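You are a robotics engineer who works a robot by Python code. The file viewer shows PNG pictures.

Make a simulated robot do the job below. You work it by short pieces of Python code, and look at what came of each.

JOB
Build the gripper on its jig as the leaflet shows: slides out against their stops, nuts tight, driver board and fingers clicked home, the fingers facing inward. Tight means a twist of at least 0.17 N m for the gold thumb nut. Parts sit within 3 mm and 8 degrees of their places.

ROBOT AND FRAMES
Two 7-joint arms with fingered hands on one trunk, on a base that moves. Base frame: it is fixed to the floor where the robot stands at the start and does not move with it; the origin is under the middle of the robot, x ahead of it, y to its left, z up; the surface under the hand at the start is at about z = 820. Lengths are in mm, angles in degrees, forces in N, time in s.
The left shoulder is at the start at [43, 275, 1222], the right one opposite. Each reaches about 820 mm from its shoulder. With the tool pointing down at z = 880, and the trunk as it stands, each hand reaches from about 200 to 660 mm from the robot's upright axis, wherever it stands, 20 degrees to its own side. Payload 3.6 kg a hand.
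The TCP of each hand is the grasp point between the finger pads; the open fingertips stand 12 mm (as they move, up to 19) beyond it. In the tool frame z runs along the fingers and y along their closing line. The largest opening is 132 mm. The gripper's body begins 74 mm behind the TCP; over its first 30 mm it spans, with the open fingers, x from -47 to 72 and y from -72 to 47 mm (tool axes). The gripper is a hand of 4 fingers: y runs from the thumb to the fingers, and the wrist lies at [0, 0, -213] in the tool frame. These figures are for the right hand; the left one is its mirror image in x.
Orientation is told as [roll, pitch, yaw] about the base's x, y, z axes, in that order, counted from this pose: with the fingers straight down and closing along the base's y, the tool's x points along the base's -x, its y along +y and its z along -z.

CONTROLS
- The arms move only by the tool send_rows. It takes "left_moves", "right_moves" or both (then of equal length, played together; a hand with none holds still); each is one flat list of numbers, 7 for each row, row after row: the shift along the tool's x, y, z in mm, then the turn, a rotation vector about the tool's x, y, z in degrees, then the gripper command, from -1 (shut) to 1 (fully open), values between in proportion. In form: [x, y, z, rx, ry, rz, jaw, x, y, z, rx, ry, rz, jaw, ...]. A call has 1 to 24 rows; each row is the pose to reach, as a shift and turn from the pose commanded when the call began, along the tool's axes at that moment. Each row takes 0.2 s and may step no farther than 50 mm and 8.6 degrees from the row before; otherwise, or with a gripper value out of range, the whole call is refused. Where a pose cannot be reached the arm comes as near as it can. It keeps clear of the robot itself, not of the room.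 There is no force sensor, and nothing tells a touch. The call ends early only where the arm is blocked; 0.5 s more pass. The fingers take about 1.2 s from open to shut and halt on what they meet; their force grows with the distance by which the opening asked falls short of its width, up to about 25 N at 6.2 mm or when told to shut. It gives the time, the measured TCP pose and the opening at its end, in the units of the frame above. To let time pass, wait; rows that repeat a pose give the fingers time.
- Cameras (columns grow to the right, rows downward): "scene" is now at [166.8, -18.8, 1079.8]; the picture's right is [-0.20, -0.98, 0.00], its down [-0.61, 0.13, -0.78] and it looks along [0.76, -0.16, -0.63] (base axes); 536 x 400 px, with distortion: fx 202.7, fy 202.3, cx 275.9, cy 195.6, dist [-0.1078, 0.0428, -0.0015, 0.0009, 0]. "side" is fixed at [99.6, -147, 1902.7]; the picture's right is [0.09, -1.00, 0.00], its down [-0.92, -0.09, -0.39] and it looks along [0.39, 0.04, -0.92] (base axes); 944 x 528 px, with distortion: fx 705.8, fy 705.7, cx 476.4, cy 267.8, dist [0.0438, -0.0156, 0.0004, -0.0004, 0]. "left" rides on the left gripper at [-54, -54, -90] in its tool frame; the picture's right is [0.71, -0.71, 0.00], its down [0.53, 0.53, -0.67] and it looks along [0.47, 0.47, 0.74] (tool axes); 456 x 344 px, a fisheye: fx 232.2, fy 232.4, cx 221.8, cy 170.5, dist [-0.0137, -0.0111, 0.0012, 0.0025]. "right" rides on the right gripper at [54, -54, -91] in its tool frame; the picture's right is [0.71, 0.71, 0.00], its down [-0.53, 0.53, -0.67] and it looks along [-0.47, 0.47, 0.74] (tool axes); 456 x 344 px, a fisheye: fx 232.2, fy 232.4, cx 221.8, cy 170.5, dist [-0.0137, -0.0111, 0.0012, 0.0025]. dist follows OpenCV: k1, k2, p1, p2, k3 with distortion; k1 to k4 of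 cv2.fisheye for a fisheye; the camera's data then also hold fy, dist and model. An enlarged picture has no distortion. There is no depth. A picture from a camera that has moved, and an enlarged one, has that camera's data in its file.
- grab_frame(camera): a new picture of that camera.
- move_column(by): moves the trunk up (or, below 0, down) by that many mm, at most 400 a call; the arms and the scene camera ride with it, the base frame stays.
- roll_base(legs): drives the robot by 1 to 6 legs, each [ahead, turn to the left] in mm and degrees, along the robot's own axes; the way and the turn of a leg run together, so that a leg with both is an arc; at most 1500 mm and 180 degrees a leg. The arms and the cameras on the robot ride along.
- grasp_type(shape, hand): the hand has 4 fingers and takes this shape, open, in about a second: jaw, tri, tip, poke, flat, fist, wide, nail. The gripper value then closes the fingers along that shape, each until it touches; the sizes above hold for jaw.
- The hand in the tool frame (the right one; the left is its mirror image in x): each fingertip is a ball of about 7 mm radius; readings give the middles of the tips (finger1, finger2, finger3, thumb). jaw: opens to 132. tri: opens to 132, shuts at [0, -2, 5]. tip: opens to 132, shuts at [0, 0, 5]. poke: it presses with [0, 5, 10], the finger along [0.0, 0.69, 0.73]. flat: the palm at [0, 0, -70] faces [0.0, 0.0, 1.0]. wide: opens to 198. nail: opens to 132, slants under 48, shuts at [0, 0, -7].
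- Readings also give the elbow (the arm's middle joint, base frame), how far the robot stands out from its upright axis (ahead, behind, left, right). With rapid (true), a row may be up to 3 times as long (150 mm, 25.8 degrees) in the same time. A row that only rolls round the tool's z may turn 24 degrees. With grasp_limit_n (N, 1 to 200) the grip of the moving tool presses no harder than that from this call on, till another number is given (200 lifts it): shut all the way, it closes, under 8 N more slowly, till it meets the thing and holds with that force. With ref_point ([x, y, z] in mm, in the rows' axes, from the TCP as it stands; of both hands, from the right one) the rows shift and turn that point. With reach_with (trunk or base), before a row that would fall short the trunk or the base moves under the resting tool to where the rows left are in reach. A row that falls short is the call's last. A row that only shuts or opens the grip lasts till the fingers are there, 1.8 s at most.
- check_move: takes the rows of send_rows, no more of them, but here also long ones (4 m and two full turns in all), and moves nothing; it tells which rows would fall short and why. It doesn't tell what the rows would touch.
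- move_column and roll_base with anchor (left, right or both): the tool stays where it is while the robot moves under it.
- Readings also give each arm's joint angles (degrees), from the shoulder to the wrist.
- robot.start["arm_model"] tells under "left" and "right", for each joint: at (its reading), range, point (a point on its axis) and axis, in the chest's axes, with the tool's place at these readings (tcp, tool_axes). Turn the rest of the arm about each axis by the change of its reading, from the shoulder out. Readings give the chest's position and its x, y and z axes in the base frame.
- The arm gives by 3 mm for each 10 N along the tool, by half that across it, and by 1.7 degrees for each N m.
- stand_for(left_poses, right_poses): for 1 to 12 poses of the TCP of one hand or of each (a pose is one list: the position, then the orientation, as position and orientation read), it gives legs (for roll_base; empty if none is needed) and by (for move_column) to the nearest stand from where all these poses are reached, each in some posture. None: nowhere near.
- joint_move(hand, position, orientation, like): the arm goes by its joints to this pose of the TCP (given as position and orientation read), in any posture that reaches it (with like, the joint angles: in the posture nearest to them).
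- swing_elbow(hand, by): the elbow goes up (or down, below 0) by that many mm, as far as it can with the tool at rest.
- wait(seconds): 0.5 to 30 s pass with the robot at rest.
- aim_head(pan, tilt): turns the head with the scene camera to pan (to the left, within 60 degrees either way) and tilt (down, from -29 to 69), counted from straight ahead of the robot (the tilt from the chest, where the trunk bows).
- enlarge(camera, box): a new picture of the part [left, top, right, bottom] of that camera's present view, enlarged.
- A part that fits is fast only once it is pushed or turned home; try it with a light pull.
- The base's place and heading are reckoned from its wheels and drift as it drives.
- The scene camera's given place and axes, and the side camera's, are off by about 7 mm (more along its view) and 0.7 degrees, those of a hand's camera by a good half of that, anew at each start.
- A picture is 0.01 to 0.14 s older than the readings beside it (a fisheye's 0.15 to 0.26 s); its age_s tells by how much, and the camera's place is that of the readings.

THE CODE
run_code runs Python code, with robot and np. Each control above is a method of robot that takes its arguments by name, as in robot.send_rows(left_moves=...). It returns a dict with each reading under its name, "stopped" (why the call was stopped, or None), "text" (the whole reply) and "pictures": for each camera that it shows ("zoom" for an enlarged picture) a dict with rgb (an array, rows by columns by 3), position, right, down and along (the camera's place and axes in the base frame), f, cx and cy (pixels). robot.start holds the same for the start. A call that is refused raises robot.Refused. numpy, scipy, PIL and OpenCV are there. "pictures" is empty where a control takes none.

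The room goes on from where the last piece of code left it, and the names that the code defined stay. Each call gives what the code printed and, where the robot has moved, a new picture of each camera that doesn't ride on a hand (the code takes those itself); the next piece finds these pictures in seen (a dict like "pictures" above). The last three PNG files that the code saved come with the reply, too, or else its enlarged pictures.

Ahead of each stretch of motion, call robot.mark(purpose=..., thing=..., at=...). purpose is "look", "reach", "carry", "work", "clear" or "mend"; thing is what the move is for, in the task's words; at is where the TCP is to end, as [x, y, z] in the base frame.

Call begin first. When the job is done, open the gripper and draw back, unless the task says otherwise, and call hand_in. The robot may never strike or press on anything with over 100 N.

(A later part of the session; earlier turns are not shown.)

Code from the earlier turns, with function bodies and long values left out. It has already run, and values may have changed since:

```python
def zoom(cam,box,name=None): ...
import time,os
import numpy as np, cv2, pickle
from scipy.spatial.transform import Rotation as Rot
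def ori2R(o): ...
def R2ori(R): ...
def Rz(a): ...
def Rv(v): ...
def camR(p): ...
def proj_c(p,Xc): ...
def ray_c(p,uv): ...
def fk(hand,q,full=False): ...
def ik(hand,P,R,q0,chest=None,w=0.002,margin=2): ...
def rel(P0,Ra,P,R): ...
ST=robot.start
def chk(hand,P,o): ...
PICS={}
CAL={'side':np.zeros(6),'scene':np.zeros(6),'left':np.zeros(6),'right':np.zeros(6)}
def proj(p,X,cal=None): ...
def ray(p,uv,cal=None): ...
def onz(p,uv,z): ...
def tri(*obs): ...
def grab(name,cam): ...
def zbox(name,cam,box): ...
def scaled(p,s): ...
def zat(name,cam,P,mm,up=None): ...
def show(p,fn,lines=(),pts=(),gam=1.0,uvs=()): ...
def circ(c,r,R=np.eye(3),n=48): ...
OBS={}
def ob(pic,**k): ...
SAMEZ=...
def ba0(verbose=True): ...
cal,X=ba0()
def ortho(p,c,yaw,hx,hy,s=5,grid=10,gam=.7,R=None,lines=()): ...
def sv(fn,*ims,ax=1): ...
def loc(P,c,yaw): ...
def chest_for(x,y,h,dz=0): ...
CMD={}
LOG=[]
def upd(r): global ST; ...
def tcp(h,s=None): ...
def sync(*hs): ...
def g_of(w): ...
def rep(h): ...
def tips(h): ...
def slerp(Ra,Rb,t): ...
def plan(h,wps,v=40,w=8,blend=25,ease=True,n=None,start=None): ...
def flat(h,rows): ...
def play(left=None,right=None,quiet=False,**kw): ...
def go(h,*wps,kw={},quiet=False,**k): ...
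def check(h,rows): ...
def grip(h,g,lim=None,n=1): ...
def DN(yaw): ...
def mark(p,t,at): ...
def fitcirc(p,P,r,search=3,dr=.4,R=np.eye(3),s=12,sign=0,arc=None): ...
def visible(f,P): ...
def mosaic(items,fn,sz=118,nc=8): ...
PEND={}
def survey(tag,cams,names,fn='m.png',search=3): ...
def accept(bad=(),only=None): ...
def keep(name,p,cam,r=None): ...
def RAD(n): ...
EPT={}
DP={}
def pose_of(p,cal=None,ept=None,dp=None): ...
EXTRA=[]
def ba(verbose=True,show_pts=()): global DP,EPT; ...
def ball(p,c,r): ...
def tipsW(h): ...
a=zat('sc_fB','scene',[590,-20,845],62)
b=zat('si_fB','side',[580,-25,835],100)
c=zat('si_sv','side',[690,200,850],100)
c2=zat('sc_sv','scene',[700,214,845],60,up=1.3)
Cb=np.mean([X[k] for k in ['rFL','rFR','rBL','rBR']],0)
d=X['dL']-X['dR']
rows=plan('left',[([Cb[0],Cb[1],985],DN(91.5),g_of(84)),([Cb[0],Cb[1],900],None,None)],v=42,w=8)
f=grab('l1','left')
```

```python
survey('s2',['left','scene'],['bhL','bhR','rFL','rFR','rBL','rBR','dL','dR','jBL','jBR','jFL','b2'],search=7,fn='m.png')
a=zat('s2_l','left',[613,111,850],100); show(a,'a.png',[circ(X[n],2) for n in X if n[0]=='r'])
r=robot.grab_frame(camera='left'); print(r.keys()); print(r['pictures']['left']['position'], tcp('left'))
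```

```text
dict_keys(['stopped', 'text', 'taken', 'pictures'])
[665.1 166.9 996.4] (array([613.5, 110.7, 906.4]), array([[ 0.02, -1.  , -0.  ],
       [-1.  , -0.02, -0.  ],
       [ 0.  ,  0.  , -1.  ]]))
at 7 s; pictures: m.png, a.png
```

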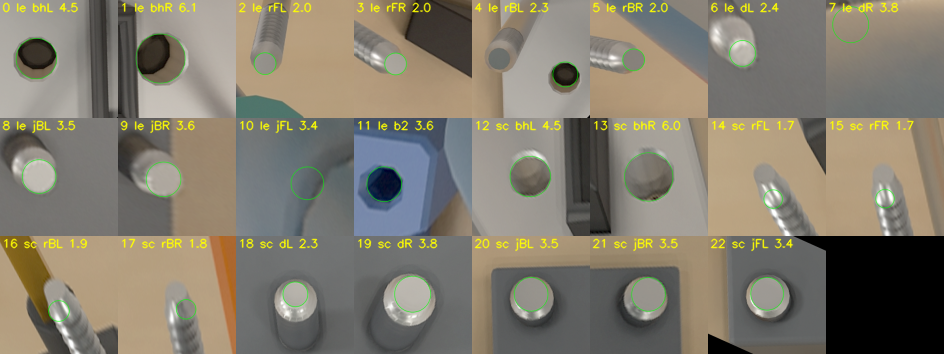

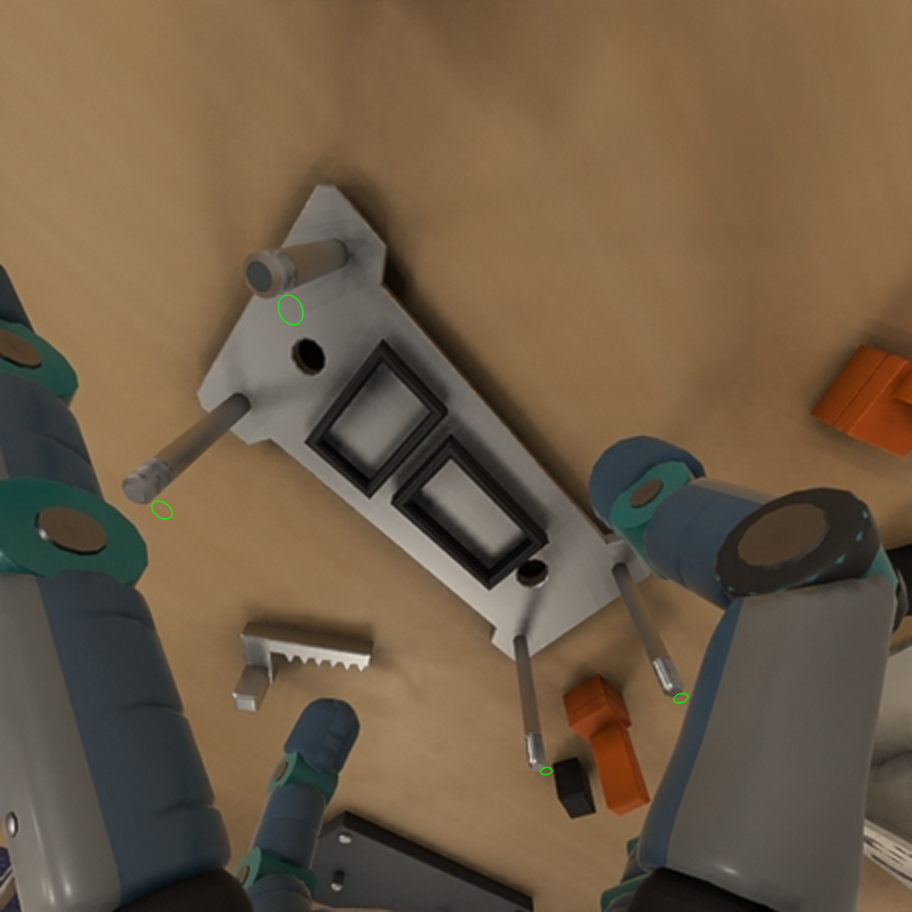

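```python
accept(bad=[4,7,10,14,15,16,17])
ob('s2_l',rBL=(260,274))
for k in [k for k in OBS if k[1][0]=='r' and k[0] in('r_base','sc_base')]: del OBS[k]
items=[]
for (pn,n),uv in list(OBS.items()):
    if n[0]=='r':
        p=PICS[pn]; P=onz(p,uv,X[n][2])[0]
        Q,rr,v,im=fitcirc(p,P,2.0,.6,.1); OBS[(pn,n)]=proj(p,Q)[0]; items.append((pn+n,im))
mosaic(items,'m.png')
ba(show_pts=['dL','dR','jFL','jBR','bhL','bhR','rFL','rFR','rBL','rBR','sp1','cFL','b1'])
```

```text
rms(sigma) 0.78 n 143
  out ('r_jig', 'jBR') [-0.54 -1.43]
  out ('l_jig', 'jFR') [-0.88 -0.74]
side [ 0.32  5.33  8.14 -0.02  0.18 -0.44] +- [1.77 1.83 2.34 0.09 0.09 0.14]
scene [-8.03 -1.43  4.11 -0.06  0.33 -0.38] +- [0.76 1.54 1.36 0.07 0.12 0.1 ]
left [ 0.35  1.77  3.68 -0.1   0.43 -0.18] +- [0.58 1.28 1.43 0.06 0.12 0.12]
right [ 2.63  1.11 -0.    0.22 -0.1   0.04] +- [1.38 1.43 1.65 0.08 0.11 0.13]
ep 0 [ 0.08 -0.76  0.13 -0.03 -0.    0.22]
('right', 2.7) [ 0.25  0.04 -0.21 -0.02 -0.02 -0.05]
('scene', 2.7) [-0.09  0.05  0.06 -0.01  0.   -0.01]
('left', 6.9) [-0.02 -0.02 -0.12  0.    0.04 -0.05]
('scene', 6.9) [-0.11  0.05  0.06 -0.    0.    0.  ]
dL [364.22 -28.97 844.45] +- [0.54 0.53 1.89]
dR [ 367.05 -130.06  844.51] +- [0.72 0.59 1.89]
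jFL [317.85  -2.5  836.28] +- [0.55 0.62 1.89]
jBR [ 413.99 -170.53  836.26] +- [0.79 0.57 1.89]
bhL [610.76 171.51 829.3 ] +- [0.45 0.44 1.91]
bhR [613.63  70.34 829.28] +- [0.42 0.41 1.9 ]
rFL [585.63 178.82 896.12] +- [0.44 0.42 1.88]
rFR [589.22  47.83 896.13] +- [0.42 0.4  1.87]
rBL [635.19 180.31 896.15] +- [0.47 0.49 1.88]
rBR [638.89  49.22 896.15] +- [0.44 0.48 1.87]
sp1 [ 326.61 -281.12  864.06] +- [1.06 0.81 1.89]
cFL [ 515.6  -284.93  837.82] +- [1.04 0.66 1.91]
b1 [547.5  327.02 836.9 ] +- [0.71 0.57 1.92]
at 7 s; pictures: m.png
```

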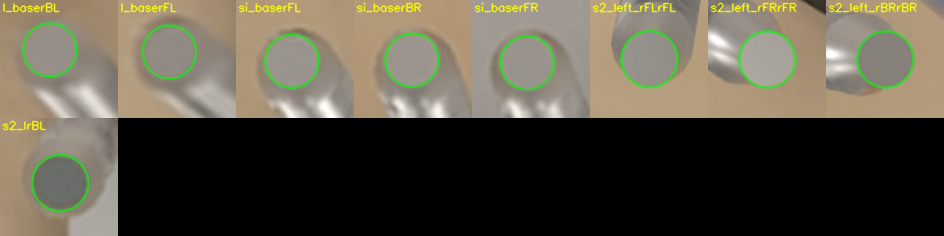

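```python
import copy
def test_f():
    out=[]
    for cam in ['left','right','scene','side']:
        for k in (-.005,.005):
            bak=(copy.deepcopy(CAL),copy.deepcopy(X),copy.deepcopy(DP),copy.deepcopy(EPT))
            used={p for p,_ in OBS if PICS[p]['cam']==cam}
            for p in used:
                PICS[p]['f']*=1+k
                if 'fy' in PICS[p]: PICS[p]['fy']*=1+k
            import io,contextlib
            s=io.StringIO()
            with contextlib.redirect_stdout(s): ba()
            print(cam,k,s.getvalue().split('\n')[0],np.linalg.norm(X['rFL']-X['rFR']).round(2),np.linalg.norm(X['dL']-X['dR']).round(2),X['jFL'][2].round(1),X['bhL'][2].round(1))
            for p in used:
                PICS[p]['f']/=1+k
                if 'fy' in PICS[p]: PICS[p]['fy']/=1+k
            CAL.update(bak[0]); X.update(bak[1]); DP.update(bak[2]); EPT.update(bak[3])
test_f()
D=lambda a,b: np.linalg.norm(X[a]-X[b]).round(2)
print(D('jFL','jFR'),D('jFL','jBL'),D('sp1','sp4'),D('cFL','cFR'),D('cFL','cBL'),D('b1','b3'),D('b1','b2'),D('bhL','bhR'))
```

```text
left -0.005 rms(sigma) 0.8 n 143 131.34 101.31 836.0 828.8
left 0.005 rms(sigma) 0.81 n 143 130.75 100.95 836.5 829.8
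right -0.005 rms(sigma) 0.84 n 143 131.04 101.15 836.4 829.4
right 0.005 rms(sigma) 0.75 n 143 131.04 101.11 836.2 829.2
scene -0.005 rms(sigma) 0.79 n 143 131.06 101.07 836.6 829.6
scene 0.005 rms(sigma) 0.85 n 143 131.03 101.18 836.0 829.0
side -0.005 rms(sigma) 0.78 n 143 131.07 101.13 836.4 829.4
side 0.005 rms(sigma) 0.79 n 143 131.0 101.12 836.1 829.1
170.54 91.28 148.99 131.09 49.73 131.06 49.56 101.21
at 7 s; pictures: none, as the robot has not moved
```

```python
seenk=set()
for p in PICS.values():
    if p['cam'] in('left','right'):
        k=p.get('stop',(p['cam'],0))
        if k in seenk: continue
        seenk.add(k); h=p['cam']; P,R=tcp(h,p['st']); q=p['st'][h+'_joint angles']
        Pf,Rf=fk(h,q); cp=np.array(p['st']['chest position']); cR=np.array(p['st']['chest axes']).T
        print(k,R.T@(p['position']-P),Rot.from_matrix(R.T@camR(p)).as_rotvec(degrees=True),'fk-meas',cp+cR@Pf-P,DP.get(k))
print(ST['text'])
print(robot.grab_frame(camera='left')['text'])
print(robot.grab_frame(camera='left')['taken'])
```

```text
('right', 2.7) [ 53.03 -54.71 -90.42] [-39.81 -16.51  42.98] fk-meas [ 0.07 -0.51  2.74] [ 0.25  0.04 -0.21 -0.02 -0.02 -0.05]
('right', 0) [ 52.   -55.54 -90.4 ] [-39.62 -16.43  42.95] fk-meas [-0.49  0.01  2.94] [-0.25 -0.06  0.22  0.01  0.03  0.04]
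('left', 6.9) [-54.61 -52.8  -90.28] [-39.63  16.38 -43.01] fk-meas [0.09 0.8  2.61] [-0.02 -0.02 -0.12  0.    0.04 -0.05]
('left', 0) [-54.25 -53.81 -91.21] [-39.75  16.56 -42.97] fk-meas [-1.08  0.23  5.16] [-0.01  0.09 -0.   -0.03  0.02  0.02]
('left', 2.7) [-53.65 -53.04 -87.6 ] [-39.78  16.41 -42.82] fk-meas [-0.64 -0.23  1.77] [ 0.   -0.09  0.12 -0.01 -0.01  0.06]
t: 6.9
left_position: [613.5, 110.7, 906.4]
left_orientation: [0.1, 0.2, 91.4]
left_grip_width: 82.6
left_shape: tip
left_fingertips: [[-93.1, -0.5, -7.4], [0.6, 47.8, 4.4], [95.8, -0.3, -9.4], [-0.4, -48.3, 5.3]]
left_joint angles: [81.0, 47.4, -87.8, 81.1, -86.8, 72.6, 63.2]
left_elbow: [457.6, 341.1, 1205.2]
right_position: [342.5, -380.5, 1084.7]
right_orientation: [0.0, 0.2, -12.5]
right_grip_width: 131.8
right_shape: jaw
right_fingertips: [[72.6, -0.2, 5.4], [-0.1, 72.0, 5.1], [-71.1, 0.2, 5.4], [-0.4, -72.5, 4.8]]
right_joint angles: [67.1, 78.2, -45.4, 122.4, -77.8, 101.0, 150.8]
right_elbow: [133.7, -571.2, 1241.3]
left joints allow a turn about the tool's z of: [230.0, -110.0]
trunk travel left (down, up): [-475.0, 201.0]
robot x, y, heading: [46.8, 3.3, -12.5]
stands out: [598.0, 256.0, 491.0, 611.0]
chest position: [54.5, 3.8, 1195.6]
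chest axes: [[0.976, -0.2172, -0.0161], [0.2172, 0.9761, 0.0], [0.0157, -0.0035, 0.9999]]
head pan, tilt: [-11.7, 38.7]
taken
at 7 s; pictures: none, as the robot has not moved
```

```python
def first(cam,stop):
    for p in PICS.values():
        if p['cam']==cam and p.get('stop',(cam,0))==(cam,stop): return p
for s in (0,2.7):
    l,r_,c=first('left',s),first('right',s),first('scene',s)
    for a,b in ((c,l),(c,r_)):
        print(s,camR(a).T@(b['position']-a['position']),Rot.from_matrix(camR(a).T@camR(b)).as_rotvec(degrees=True))
r_=grab('_','right'); c=grab('_','scene'); print(6.9,camR(c).T@(r_['position']-c['position']),Rot.from_matrix(camR(c).T@camR(r_)).as_rotvec(degrees=True))
for s in (2.7,6.9): 
    c=first('scene',s); print(c['position'],c['along'],c['st']['chest position'])
print(r_['position'],first('right',2.7)['position'])
print([ (grab('_','left')['position']) for i in range(3)])
```

```text
0 [-137.77 -330.94  131.96] [-90.31   3.01  37.07]
0 [ 310.18 -211.27  108.98] [-51.85  10.82 131.7 ]
2.7 [-137.25 -329.38  133.31] [-90.37   3.01  37.13]
2.7 [ 310.86 -210.28  109.1 ] [-51.93  10.92 131.73]
6.9 [ 311.1  -210.37  108.3 ] [-51.9   10.88 131.62]
[ 207.6  -49.8 1079.9] [ 0.71 -0.32 -0.63] [52.8, 3.0, 1198.4]
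[ 208.3  -50.  1077.6] [ 0.71 -0.32 -0.63] [54.5, 3.8, 1195.6]
[ 277.5 -422.4 1174. ] [ 277.4 -422.2 1175.8]
[array([665.1, 166.9, 996.4]), array([665.1, 166.9, 996.4]), array([665.1, 166.9, 996.4])]
at 7 s; pictures: none, as the robot has not moved
```

```python
src=open('lib7.py').read().replace("dp[k]/[.25,.25,.25,.06,.06,.06]","dp[k]/DPS").replace("EPT={}; DP={}","").replace("EXTRA=[]","")
open('lib7b.py','w').write(src); exec(src)
for DPS in ([1,1,1,.1,.1,.1],[.1,.1,.1,.02,.02,.02]):
    DPS=np.array(DPS); ba(show_pts=['dL','bhL'])
    print({k:v for k,v in DP.items()})
    print(D('jFL','jFR'),D('jFL','jBL'),D('sp1','sp4'),D('cFL','cFR'),D('cFL','cBL'),D('b1','b3'),D('b1','b2'),D('bhL','bhR'))
```

```text
rms(sigma) 0.76 n 143
  out ('r_jig', 'jBR') [-0.53 -1.39]
  out ('l_jig', 'jFR') [-0.79 -0.69]
side [ 1.47  5.45  4.82 -0.03  0.17 -0.43] +- [1.95 1.96 3.56 0.09 0.09 0.14]
scene [-6.79 -1.14  3.55 -0.08  0.35 -0.38] +- [1.28 1.7  1.62 0.09 0.13 0.11]
left [ 0.66  1.35  2.86 -0.1   0.41 -0.16] +- [0.93 1.38 1.62 0.08 0.12 0.12]
right [ 1.27  0.14 -1.59  0.25 -0.13  0.04] +- [1.63 1.65 2.06 0.1  0.12 0.13]
ep 0 [-0.35 -0.04  0.07 -0.01  0.    0.24]
('right', 2.7) [ 0.38  0.17 -0.35 -0.02  0.01 -0.04]
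('scene', 2.7) [-0.    0.15  0.02 -0.01  0.01  0.  ]
('left', 6.9) [-0.05 -0.45 -0.97  0.    0.09 -0.03]
('scene', 6.9) [-0.1   0.26  0.05 -0.02 -0.    0.01]
dL [363.68 -29.71 843.62] +- [1.   0.92 2.02]
bhL [611.22 171.51 828.25] +- [0.99 0.98 2.06]
{('left', 0): array([ 0.19,  0.21,  0.41, -0.09,  0.05,  0.01]), ('left', 2.7): array([-0.12, -0.09,  0.49, -0.01, -0.02,  0.08]), ('left', 6.9): array([-0.05, -0.45, -0.97,  0.  ,  0.09, -0.03]), ('right', 0): array([-0.58, -0.12,  0.49, -0.02,  0.01,  0.02]), ('right', 2.7): array([ 0.38,  0.17, -0.35, -0.02,  0.01, -0.04]), ('scene', 0): array([ 0.37, -0.09, -0.07,  0.  ,  0.01, -0.01]), ('scene', 2.7): array([-0.  ,  0.15,  0.02, -0.01,  0.01,  0.  ]), ('scene', 6.9): array([-0.1 ,  0.26,  0.05, -0.02, -0.  ,  0.01])}
171.17 91.61 149.51 131.55 49.87 131.54 49.75 101.59
rms(sigma) 0.84 n 143
  out ('r_jig', 'jBR') [-0.56 -1.47]
  out ('l_jig', 'jFR') [-0.97 -0.8 ]
side [ 0.58  5.33  8.51 -0.    0.16 -0.42] +- [1.72 1.78 1.99 0.08 0.09 0.13]
scene [-8.29 -1.69  4.25 -0.05  0.33 -0.37] +- [0.66 1.51 1.32 0.06 0.12 0.09]
left [ 0.42  1.75  3.44 -0.1   0.4  -0.2 ] +- [0.52 1.27 1.39 0.04 0.11 0.11]
right [ 2.68  1.27  0.21  0.19 -0.1   0.06] +- [1.31 1.38 1.57 0.07 0.11 0.12]
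ep 0 [-0.01 -0.89  0.13 -0.03 -0.    0.23]
('right', 2.7) [ 0.18 -0.02 -0.08 -0.02 -0.02 -0.02]
('scene', 2.7) [-0.09  0.03  0.05 -0.01  0.01 -0.01]
('left', 6.9) [-0.   -0.01 -0.02 -0.    0.01 -0.03]
('scene', 6.9) [-0.06  0.02  0.01  0.    0.01  0.  ]
dL [364.55 -28.82 844.68] +- [0.44 0.45 1.87]
bhL [611.02 171.6  829.59] +- [0.32 0.3  1.89]
{('left', 0): array([-0.01,  0.02, -0.01, -0.01,  0.  ,  0.  ]), ('left', 2.7): array([ 0.01, -0.02,  0.03,  0.  , -0.  ,  0.03]), ('left', 6.9): array([-0.  , -0.01, -0.02, -0.  ,  0.01, -0.03]), ('right', 0): array([-0.19, -0.  ,  0.08,  0.01,  0.03,  0.02]), ('right', 2.7): array([ 0.18, -0.02, -0.08, -0.02, -0.02, -0.02]), ('scene', 0): array([ 0.21, -0.02, -0.05,  0.01, -0.01,  0.01]), ('scene', 2.7): array([-0.09,  0.03,  0.05, -0.01,  0.01, -0.01]), ('scene', 6.9): array([-0.06,  0.02,  0.01,  0.  ,  0.01,  0.  ])}
170.43 91.25 148.92 131.01 49.73 131.05 49.58 101.19
at 7 s; pictures: none, as the robot has not moved
```

```python
DPS=np.array([.5,.5,.5,.05,.05,.05])
def dpr(a,b,d,s): return lambda Xs,cal:(np.linalg.norm(Xs[a]-Xs[b])-d)/s
EXTRA[:]=[dpr('rFL','rFR',132,.2),dpr('cFL','cFR',132,.2),dpr('jFL','jFR',172,.3)]
ba(verbose=False)
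Cb=np.mean([X[k] for k in ['rFL','rFR','rBL','rBR']],0); print(Cb,X['bhL'],X['dL'],X['dR'],DP[('left',6.9)],CAL['left'])
r=go('left',([Cb[0],Cb[1],880],None,None),([Cb[0],Cb[1],836],None,g_of(74)),v=25,blend=8)
print(tips('left'))
p=zat('g_sc','scene',[Cb[0]-30,Cb[1],830],45); show(p,'a.png',[ball(p,c,7) for c in tipsW('left')])
p=zat('g_l','left',[Cb[0],Cb[1],828],85); show(p,'b.png',[ball(p,c,7) for c in tipsW('left')]+[circ(X[n],r) for n,r in (('bhL',4.5),('bhR',6))])
print(p['position'])
```

```text
[612.93 114.2  894.98] [611.48 172.05 827.66] [363.29 -29.73 842.87] [ 366.13 -131.5   842.93] [ 0.02 -0.1  -1.28  0.01  0.02 -0.04] [ 0.64  1.44  2.44 -0.1   0.43 -0.17]
left t=8.4 P [612.8 114.8 836.2] o [ 0.1  0.2 91.4] meas-cmd [-0.13  0.6   0.2 ] [-0.2   0.09 -0.1 ] w 73.7 q [ 75  43 -90  76 -91  67  62]
[[-94.   -0.3  -8. ]
 [ -0.7  44.1   5. ]
 [ 96.4   0.2 -10. ]
 [  0.5 -43.2   5.6]]
[665.9 170.3 925.6]
at 8 s; pictures: scene, side, a.png, b.png
```

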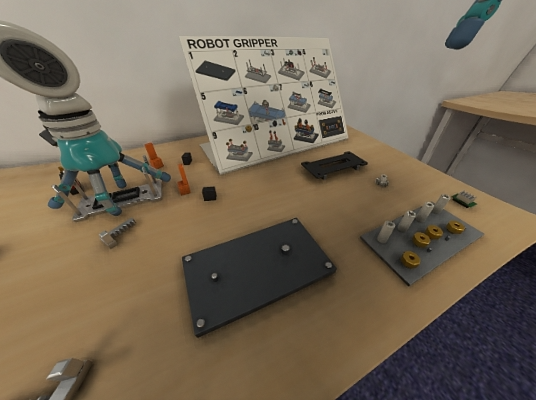

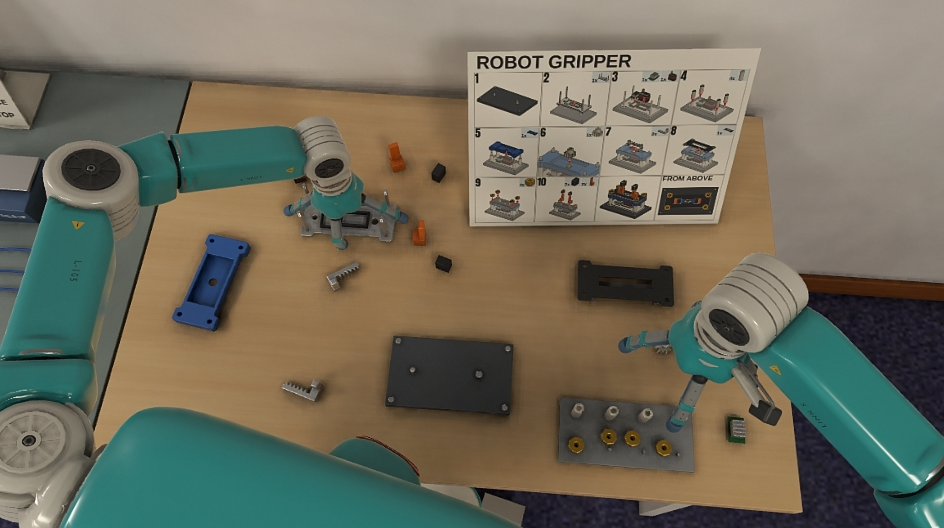

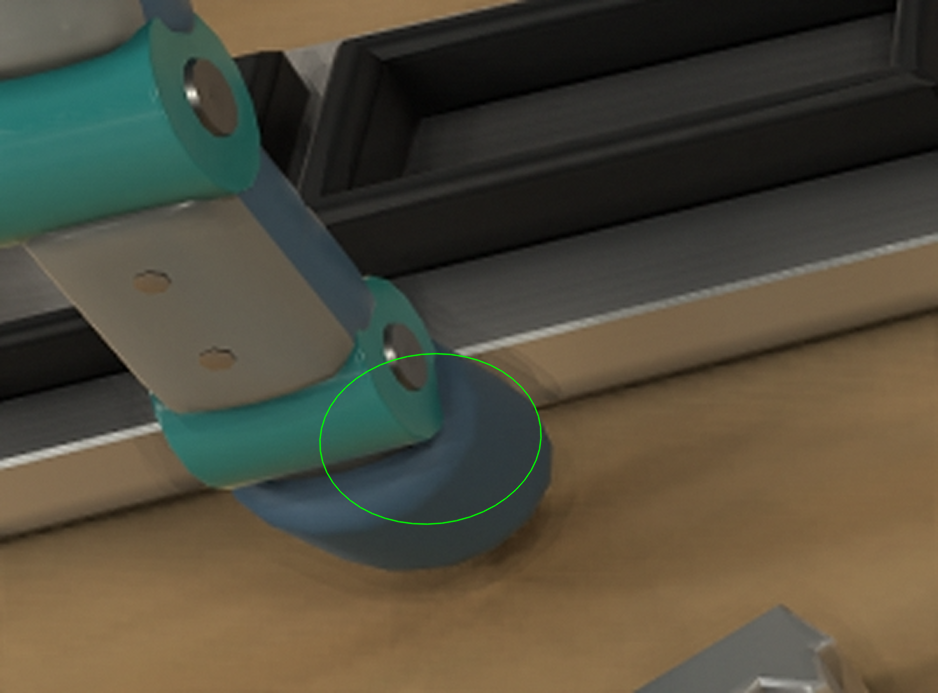

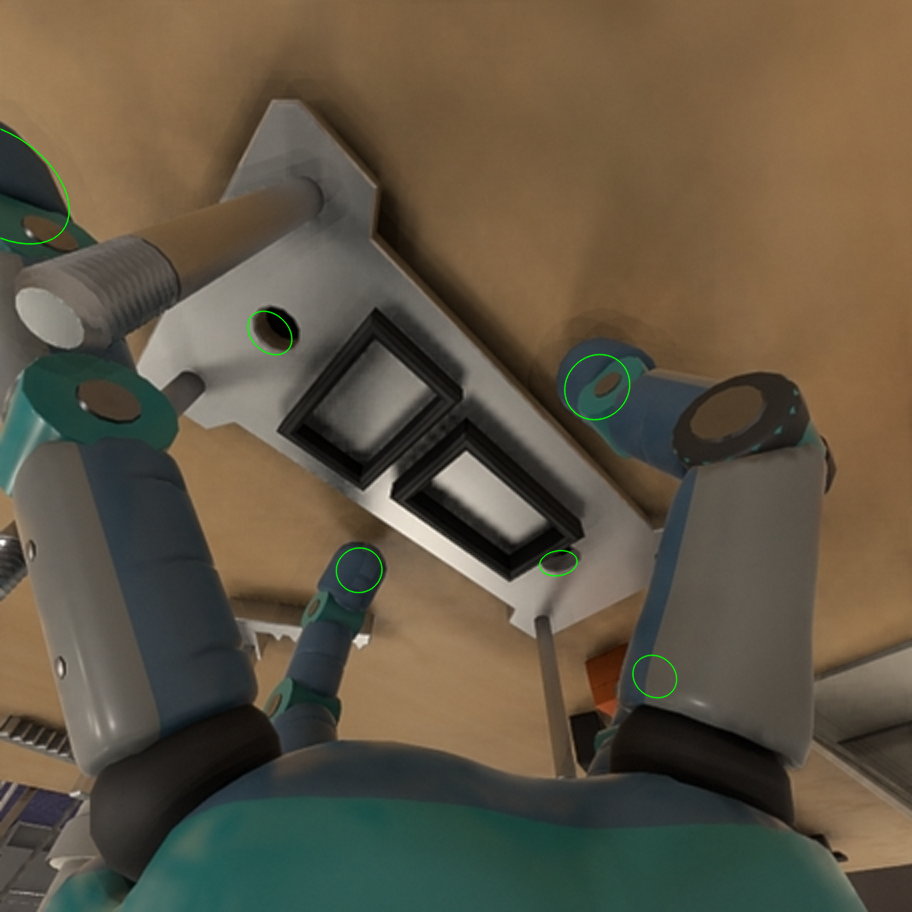

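```python
survey('s3',['left'],['bhL','bhR','rBL'],search=2.5,fn='m.png'); print({k:v[3] for k,v in PEND.items()})
accept(); ba(show_pts=['bhL','rBL'])
def camT(h):
    f=grab('_',h); return f['position'].copy(),camR(f)
def holes_seen(tag):
    survey(tag,['left'],['bhL','bhR'],search=3,fn='/tmp/x.png'); return np.array([v[3] for v in PEND.values()])
P=CMD['left'][0]
r=go('left',(P+[0,0,-2.5],None,None))
print(camT('left')[0], holes_seen('s4'))
```

```text
{0: array([613.48, 171.23, 827.66]), 1: array([616.31,  71.53, 827.65]), 2: array([638.7 , 179.28, 894.99])}
rms(sigma) 0.77 n 146
  out ('r_jig', 'jBR') [-0.53 -1.4 ]
  out ('l_jig', 'jFR') [-0.91 -0.74]
side [ 2.06  5.74  1.46 -0.02  0.17 -0.41] +- [1.69 1.82 1.97 0.09 0.08 0.13]
scene [-6.39 -0.43  3.21 -0.06  0.36 -0.36] +- [0.79 1.51 1.35 0.07 0.12 0.09]
left [ 0.49  1.42  1.85 -0.11  0.41 -0.16] +- [0.64 1.28 1.41 0.05 0.11 0.11]
right [ 0.37 -0.95 -2.67  0.24 -0.15  0.05] +- [1.29 1.39 1.59 0.07 0.11 0.12]
ep 0 [-0.66 -0.04  0.1  -0.02 -0.    0.24]
('scene', 2.7) [-0.12  0.05  0.04 -0.01  0.    0.  ]
('left', 6.9) [ 0.46 -0.51 -2.09  0.01  0.02 -0.04]
('scene', 6.9) [-0.17  0.11  0.06 -0.    0.    0.01]
('left', 8.4) [-0.42  0.4   1.18 -0.01  0.01 -0.  ]
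bhL [612.02 172.09 827.1 ] +- [0.52 0.49 1.85]
rBL [636.62 180.91 894.51] +- [0.55 0.53 1.84]
left t=9.0 P [611.3 115.8 833.6] o [ 0.1  0.2 91.4] meas-cmd [-1.63  1.6   0.1 ] [-0.2   0.09 -0.1 ] w 73.7 q [ 75  43 -90  76 -91  66  62]
[664.7 171.6 924.2] [[612.57 173.59 827.1 ]
 [615.29  72.81 827.08]]
at 9 s; pictures: scene, side, m.png, x.png
```

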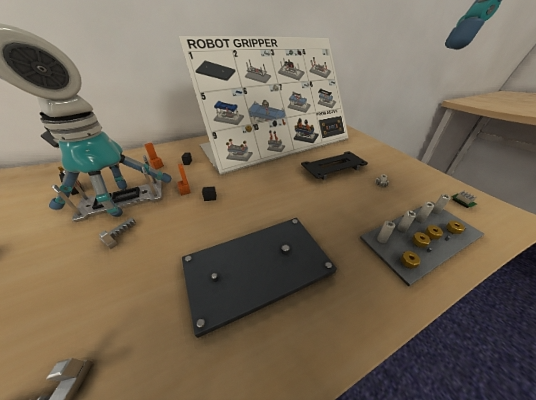

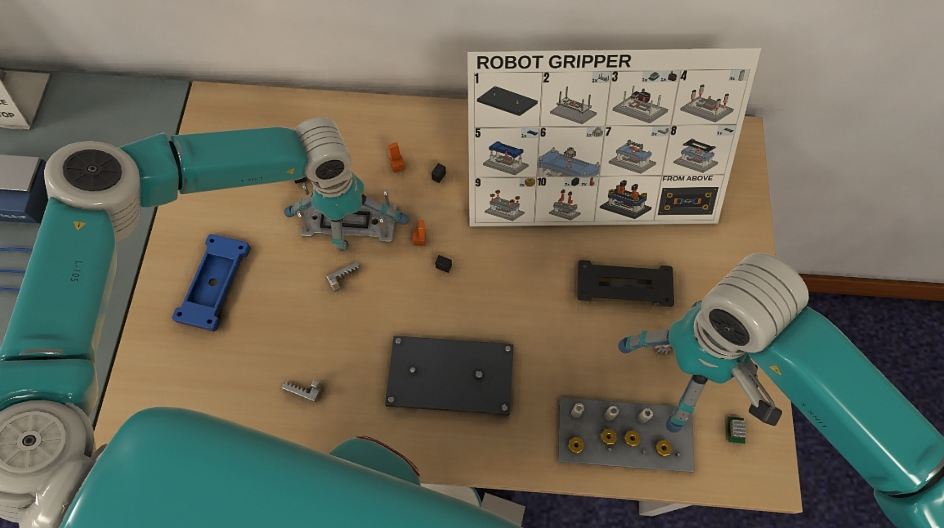

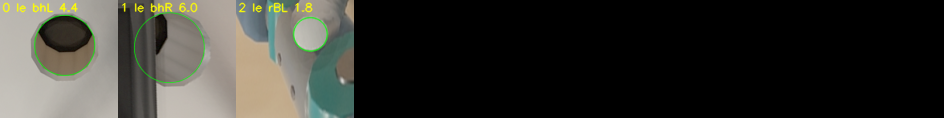

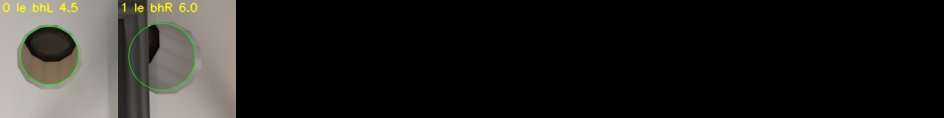

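```python
DPS=np.array([1.,1.,1.,.08,.08,.08])
survey('s4',['left'],['bhL','bhR','rBL'],search=3,fn='m.png'); accept(); ba(show_pts=['bhL','rBL'])
for s in (6.9,8.4,9.0):
    o,R=pose_of(first('left',s)); print(s,o,Rot.from_matrix(R).as_rotvec(degrees=True),DP[('left',s)])
p=zat('g_sc','scene',[Cb[0]-30,Cb[1],830],45); show(p,'a.png')
```

```text
rms(sigma) 0.75 n 149
  out ('r_jig', 'jBR') [-0.53 -1.4 ]
  out ('l_jig', 'jFR') [-0.84 -0.71]
side [ 2.02  5.71  1.5  -0.03  0.16 -0.41] +- [1.76 1.91 2.02 0.09 0.08 0.13]
scene [-6.36 -0.27  3.09 -0.07  0.36 -0.37] +- [1.04 1.61 1.49 0.08 0.12 0.1 ]
left [ 0.55  1.55  1.95 -0.12  0.41 -0.17] +- [0.82 1.35 1.49 0.06 0.12 0.12]
right [ 0.48 -0.91 -2.56  0.25 -0.14  0.05] +- [1.39 1.47 1.72 0.09 0.12 0.13]
ep 0 [-0.68  0.23  0.04 -0.01  0.    0.24]
('left', 6.9) [ 0.51 -0.15 -2.44  0.02  0.05 -0.05]
('scene', 6.9) [-0.13  0.24  0.02 -0.01 -0.    0.01]
('left', 8.4) [-0.46  0.81  0.88 -0.02  0.02 -0.01]
('left', 9.0) [ 0.07 -1.09  0.93 -0.01  0.    0.03]
bhL [611.88 172.33 826.82] +- [0.75 0.73 1.89]
rBL [636.51 181.14 894.22] +- [0.77 0.76 1.87]
6.9 [664.32 164.59 993.55] [129.66 -51.41 -19.63] [ 0.51 -0.15 -2.44  0.02  0.05 -0.05]
8.4 [664.14 168.95 926.07] [129.63 -51.36 -19.78] [-0.46  0.81  0.88 -0.02  0.02 -0.01]
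9.0 [663.47 168.36 924.72] [129.64 -51.48 -19.63] [ 0.07 -1.09  0.93 -0.01  0.    0.03]
at 9 s; pictures: m.png, a.png
```

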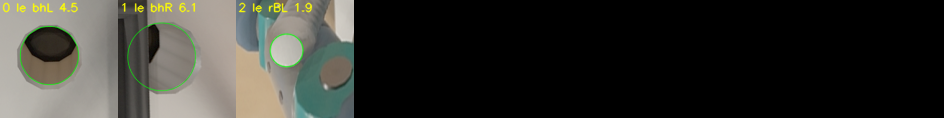

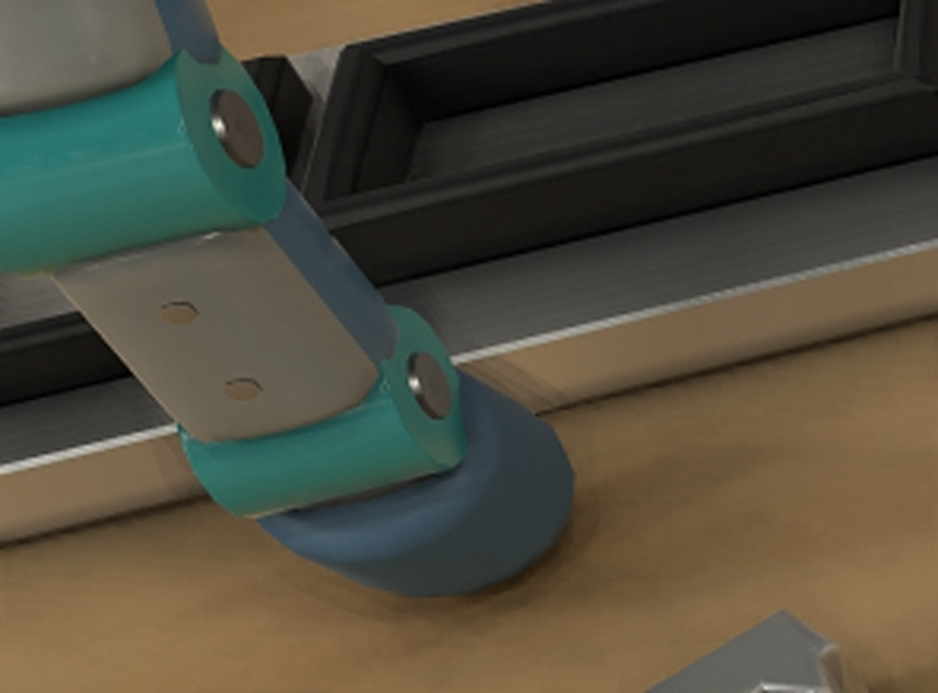

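```python
P=CMD['left'][0]
r=go('left',(P+[0,0,-2.5],None,None))
survey('s5',['left'],['bhL','bhR','rBL'],search=3,fn='/tmp/m.png'); accept(); ba(verbose=False)
o,R=pose_of(first('left',round(ST['t'],1))); print(o,Rot.from_matrix(R).as_rotvec(degrees=True))
o,R=pose_of(first('left',9.0)); print(o)
os.remove('/tmp/m.png')
p=zat('g_sc','scene',[Cb[0]-30,Cb[1],830],45,up=1); show(p,'a.png'); print(tips('left'))
```

```text
left t=9.3 P [612.8 115.1 832.3] o [ 0.1  0.2 91.4] meas-cmd [-0.13  0.9   1.3 ] [-0.2   0.09 -0.1 ] w 74.0 q [ 74  43 -90  75 -91  66  61]
[664.06 168.62 923.28] [129.66 -51.49 -19.78]
[663.77 168.26 924.62]
[[-94.   -0.3  -8. ]
 [ -0.7  44.1   5. ]
 [ 96.4   0.2 -10. ]
 [  0.5 -43.2   5.6]]
at 9 s; pictures: scene, side, a.png
```

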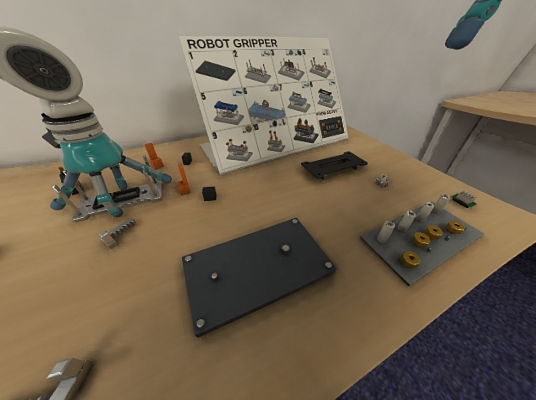

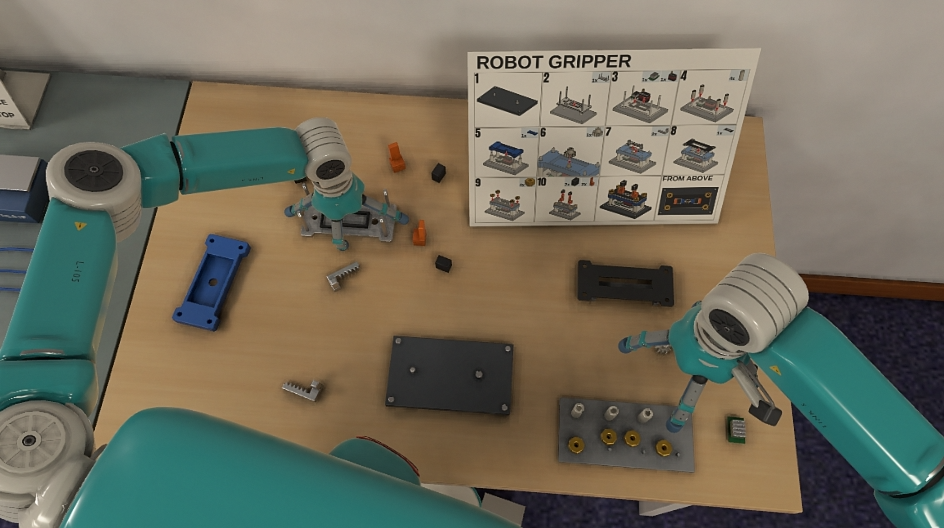

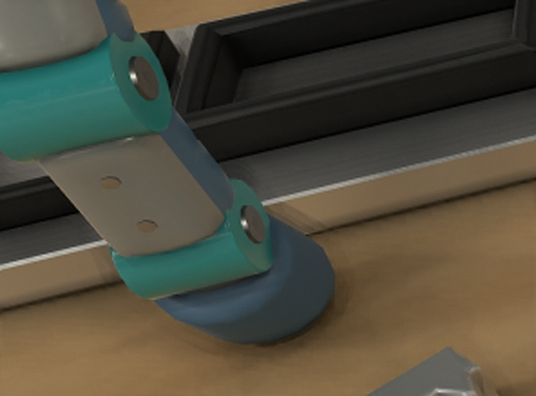

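```python
old=np.array([v[2] for v in PEND.values()])
survey('s5',['left'],['bhL','bhR','rBL'],search=1,fn='x.png'); print(np.array([v[3]-X[v[1]] for v in PEND.values()]))
r=grip('left',-1,lim=22); print(tips('left'))
P=CMD['left'][0]
mark('carry','base plate',[365,-88,842])
r=go('left',(P+[0,0,22],None,None),v=8); print(tips('left'))
p=zat('g_sc','scene',[Cb[0],Cb[1],870],110); show(p,'a.png')
```

```text
[[ 0.    0.    0.  ]
 [ 0.    0.    0.  ]
 [ 0.05 -0.03  0.  ]]
left t=10.0 P [612.9 114.6 832.4] o [ 0.1  0.2 91.4] meas-cmd [-0.03  0.4   1.4 ] [-0.2   0.09 -0.1 ] w 62.3 q [ 74  43 -90  75 -91  66  61]
[[-94.2  -0.2  -6.4]
 [  0.   38.6   4.3]
 [ 96.4   0.2 -10. ]
 [ -0.1 -37.    6.5]]
left t=11.5 P [613.8 115.7 853.7] o [ 0.1  0.2 91.4] meas-cmd [0.87 1.5  0.7 ] [-0.2   0.09 -0.1 ] w 24.8 q [ 76  44 -89  77 -90  68  62]
[[-93.1  -0.3  -6.5]
 [  0.3  20.2   5.1]
 [ 95.1  -0.5  -8.9]
 [  0.  -19.4   5.5]]
at 12 s; pictures: scene, side, x.png, a.png
```

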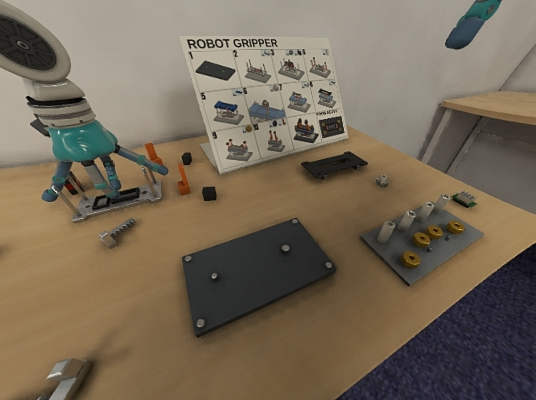

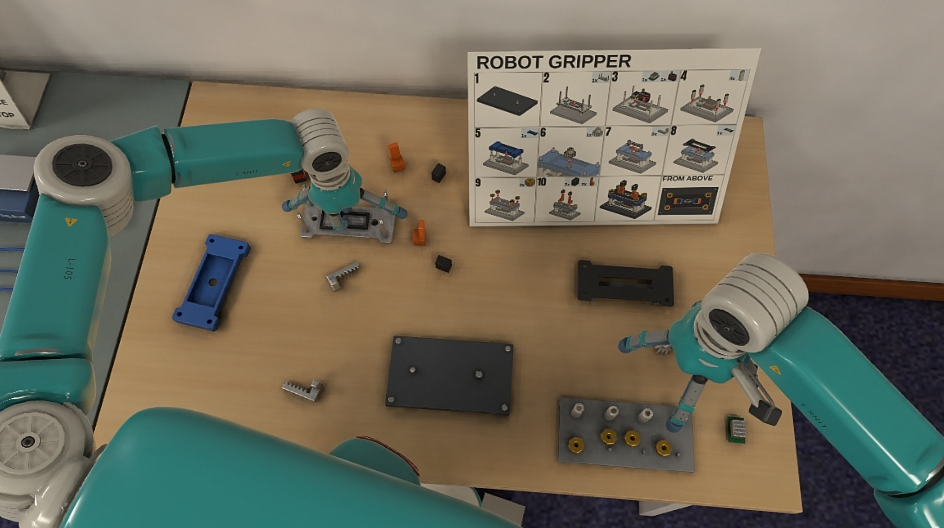

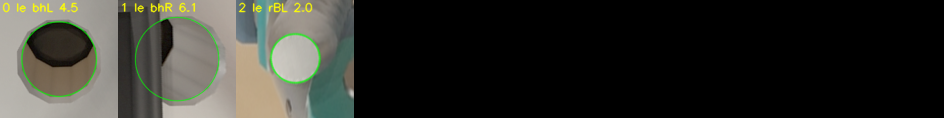

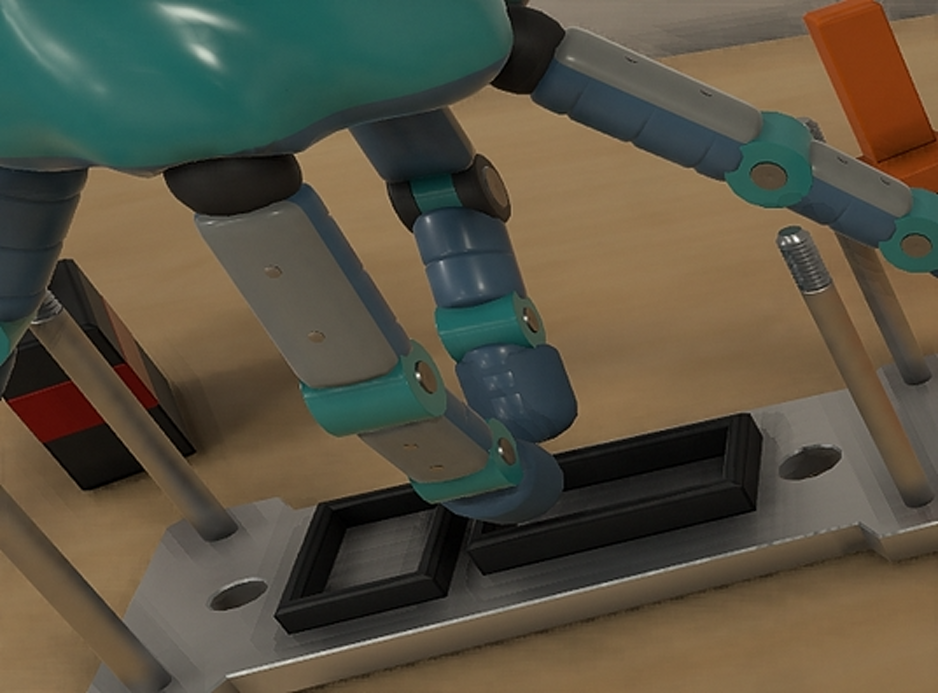

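```python
f=grab('_','left')
p=zat('g_l','left',[Cb[0],Cb[1],828],85); show(p,'a.png',[circ(X[n],r) for n,r in (('bhL',4.5),('bhR',6),('rBL',2),('rFL',2),('rFR',2),('rBR',2))])
p=zat('g_si','side',[Cb[0],Cb[1],828],125); show(p,'b.png',[circ(X[n],r) for n,r in (('bhL',4.5),('bhR',6),('rBL',2),('rFL',2),('rFR',2),('rBR',2))])
print(ST['text'])
```

```text
t: 11.5
left_position: [613.8, 115.7, 853.7]
left_orientation: [0.1, 0.2, 91.4]
left_grip_width: 24.8
left_shape: tip
left_fingertips: [[-93.1, -0.3, -6.5], [0.3, 20.2, 5.1], [95.1, -0.5, -8.9], [0.0, -19.4, 5.5]]
left_joint angles: [76.1, 44.5, -89.2, 77.3, -89.9, 68.2, 62.0]
left_elbow: [455.4, 334.3, 1172.6]
right_position: [342.6, -380.4, 1084.7]
right_orientation: [0.0, 0.2, -12.5]
right_grip_width: 131.8
right_shape: jaw
right_fingertips: [[72.6, -0.2, 5.4], [-0.1, 72.0, 5.1], [-71.1, 0.2, 5.4], [-0.4, -72.5, 4.8]]
right_joint angles: [67.1, 78.2, -45.4, 122.4, -77.8, 101.0, 150.8]
right_elbow: [133.7, -571.2, 1241.3]
left joints allow a turn about the tool's z of: [230.0, -110.0]
trunk travel left (down, up): [-475.0, 201.0]
robot x, y, heading: [46.8, 3.3, -12.5]
stands out: [588.0, 251.0, 486.0, 611.0]
chest position: [54.6, 3.9, 1195.6]
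chest axes: [[0.976, -0.2171, -0.0162], [0.2171, 0.9761, 0.0], [0.0158, -0.0035, 0.9999]]
head pan, tilt: [-11.7, 38.7]
at 12 s; pictures: a.png, b.png
```

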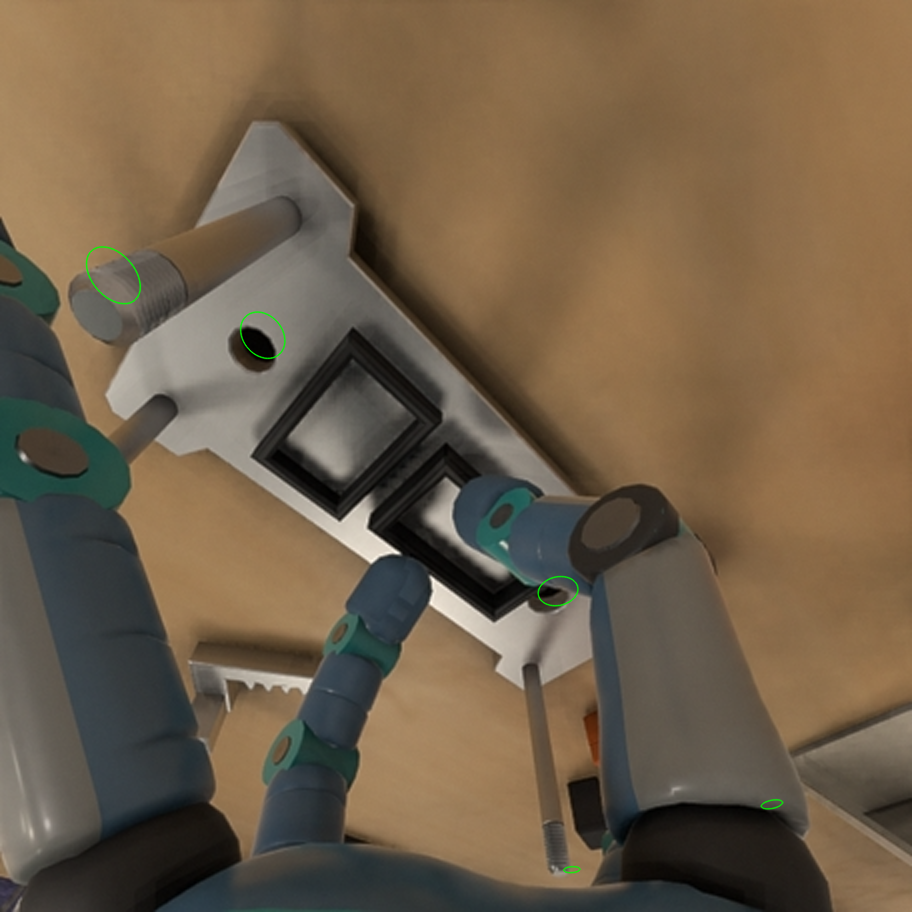

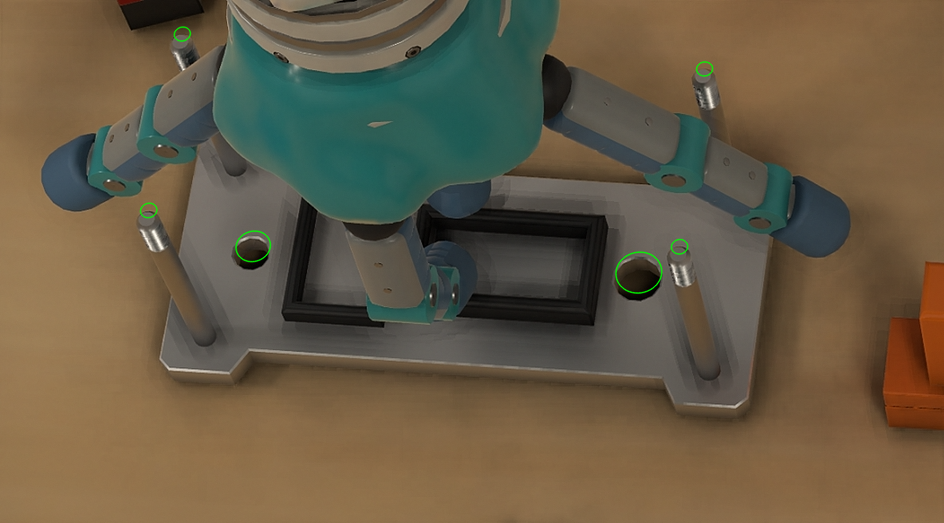

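```python
BN=['bhL','bhR','rFL','rFR','rBL','rBR']
for n in BN: X[n+'2']=X[n]+[-2.2,0,0]
SAMEZ[5]+=[n+'2' for n in BN[2:]]; SAMEZ[6]+=['bhL2','bhR2']
survey('s6',['side','left','scene'],[n+'2' for n in BN],search=1.8,fn='m.png')
for k,v in PEND.items(): print(k,v[0],v[3]-X[v[1][:-1]])
```

```text
0 s6_side_bhL2 [-2.33 -0.03  0.  ]
1 s6_side_bhR2 [-2.12  0.03  0.  ]
2 s6_side_rFL2 [-2.5  -0.05  0.  ]
3 s6_side_rFR2 [-2.15  0.    0.  ]
4 s6_side_rBL2 [-2.3   0.03  0.  ]
5 s6_side_rBR2 [-2.1   0.12  0.  ]
6 s6_left_bhL2 [-3.98 -0.38  0.  ]
7 s6_left_bhR2 [-3.83 -0.33  0.  ]
8 s6_left_rFL2 [-4.03 -0.03  0.  ]
9 s6_left_rFR2 [-3.93 -0.73  0.  ]
10 s6_left_rBL2 [-4.   -0.28  0.  ]
11 s6_left_rBR2 [-0.55  0.92  0.  ]
12 s6_scene_bhL2 [-2.15 -0.05  0.  ]
13 s6_scene_bhR2 [-2.05 -0.12  0.  ]
14 s6_scene_rFL2 [-2.18 -0.2   0.  ]
15 s6_scene_rFR2 [-1.95 -0.23  0.  ]
16 s6_scene_rBL2 [-0.68 -0.68  0.  ]
17 s6_scene_rBR2 [-1.9  -0.23  0.  ]
at 12 s; pictures: m.png
```

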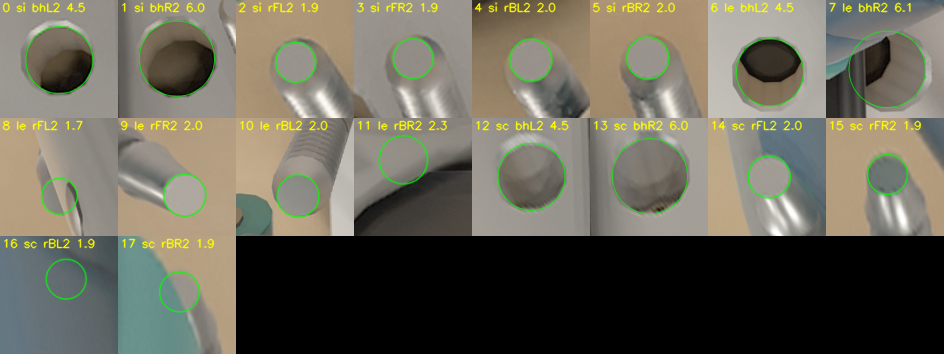

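```python
X['bhL2']=X['bhL']+[-2.3,0,0]
survey('s6',['side','scene'],[n+'2' for n in BN],search=1.8,fn='x.png'); accept(bad=[10,11])
for n in BN: X[n+'2']=X[n]+[-4,-.3,0]
survey('s6',['left'],['bhL2','bhR2','rFR2','rBL2'],search=1.8,fn='x.png'); accept()
ba(verbose=False); os.remove('x.png')
def cmd_at(t,h):
    best=None
    for c,s in LOG:
        if round(s['t'],1)<=t+1e-6: best=c[h]
    return best
def table(h):
    for (c,t) in sorted(k for k in DP if k[0]==h):
        cm=cmd_at(t,h)
        if cm is None: continue
        p=first(h,t); o,R=pose_of(p); P,Rm=tcp(h,p['st'])
        print(t,'cmd',cm[0],'cam in cmd',cm[1].T@(o-cm[0]),Rot.from_matrix(cm[1].T@R).as_rotvec(degrees=True),'in read',Rm.T@(o-P),'DP',DP[(c,t)][:3])
table('left')
Cb=np.mean([X[k+'2'] for k in ['rFL','rFR','rBL','rBR']],0); print(Cb)
mark('mend','base plate',[Cb[0],Cb[1],833.5])
P=CMD['left'][0]
r=grip('left',g_of(68),lim=200)
r=go('left',([Cb[0],Cb[1],833.6],None,None),v=8)
survey('s7',['left'],['bhL2','bhR2','rBL2'],search=3,fn='m.png'); accept(); ba(verbose=False); table('left'); print(tips('left'))
```

```text
6.9 cmd [613.75 110.79 905.  ] cam in cmd [-52.36 -52.03 -88.42] [-39.85  16.82 -43.13] in read [-52.24 -52.04 -87.29] DP [ 0.6  -0.37 -2.6 ]
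8.4 cmd [612.93 114.2  836.  ] cam in cmd [-53.29 -52.7  -89.93] [-39.96  16.76 -43.16] in read [-52.47 -52.57 -90.  ] DP [-0.37  0.58  0.72]
9.0 cmd [612.93 114.2  833.5 ] cam in cmd [-52.71 -52.02 -91.08] [-39.84  16.82 -43.08] in read [-50.84 -53.36 -91.25] DP [ 0.17 -1.32  0.77]
9.3 cmd [612.93 114.2  831.  ] cam in cmd [-52.56 -51.12 -92.01] [-39.89  16.57 -42.97] in read [-51.43 -50.98 -90.97] DP [-2.13  0.3   0.59]
11.5 cmd [612.93 114.2  853.  ] cam in cmd [-53.4  -52.83 -89.32] [-39.83  16.86 -43.1 ] in read [-51.71 -51.68 -88.89] DP [1.45 0.29 0.01]
[611.18 114.2  894.08]
left t=13.2 P [613.8 115.8 853.5] o [ 0.1  0.2 91.4] meas-cmd [0.87 1.6  0.5 ] [-0.2   0.09 -0.1 ] w 67.5 q [ 76  44 -89  77 -90  68  62]
left t=14.4 P [610.9 115.3 834.1] o [ 0.1  0.2 91.4] meas-cmd [-0.28  1.1   0.5 ] [-0.2   0.09 -0.1 ] w 68.2 q [ 74  43 -90  76 -91  67  62]
6.9 cmd [613.75 110.79 905.  ] cam in cmd [-52.35 -51.94 -88.47] [-39.85  16.82 -43.13] in read [-52.22 -51.95 -87.34] DP [ 0.47 -0.31 -2.53]
8.4 cmd [612.93 114.2  836.  ] cam in cmd [-53.27 -52.62 -89.99] [-39.96  16.76 -43.16] in read [-52.45 -52.49 -90.06] DP [-0.5   0.64  0.78]
9.0 cmd [612.93 114.2  833.5 ] cam in cmd [-52.69 -51.94 -91.14] [-39.84  16.82 -43.09] in read [-50.83 -53.28 -91.31] DP [ 0.04 -1.26  0.84]
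9.3 cmd [612.93 114.2  831.  ] cam in cmd [-52.54 -51.03 -92.06] [-39.89  16.57 -42.97] in read [-51.41 -50.89 -91.03] DP [-2.26  0.37  0.66]
11.5 cmd [612.93 114.2  853.  ] cam in cmd [-53.37 -52.75 -89.38] [-39.83  16.85 -43.1 ] in read [-51.68 -51.6  -88.95] DP [1.33 0.35 0.08]
14.4 cmd [611.18 114.2  833.6 ] cam in cmd [-52.52 -53.34 -90.54] [-39.84  16.77 -43.11] in read [-51.2  -53.35 -90.32] DP [ 0.5  -0.29 -0.36]
[[-93.1  -0.3  -6.5]
 [ -0.1  41.    4.8]
 [ 95.1  -0.5  -8.9]
 [  0.1 -40.9   4.7]]
at 14 s; pictures: scene, side, m.png
```

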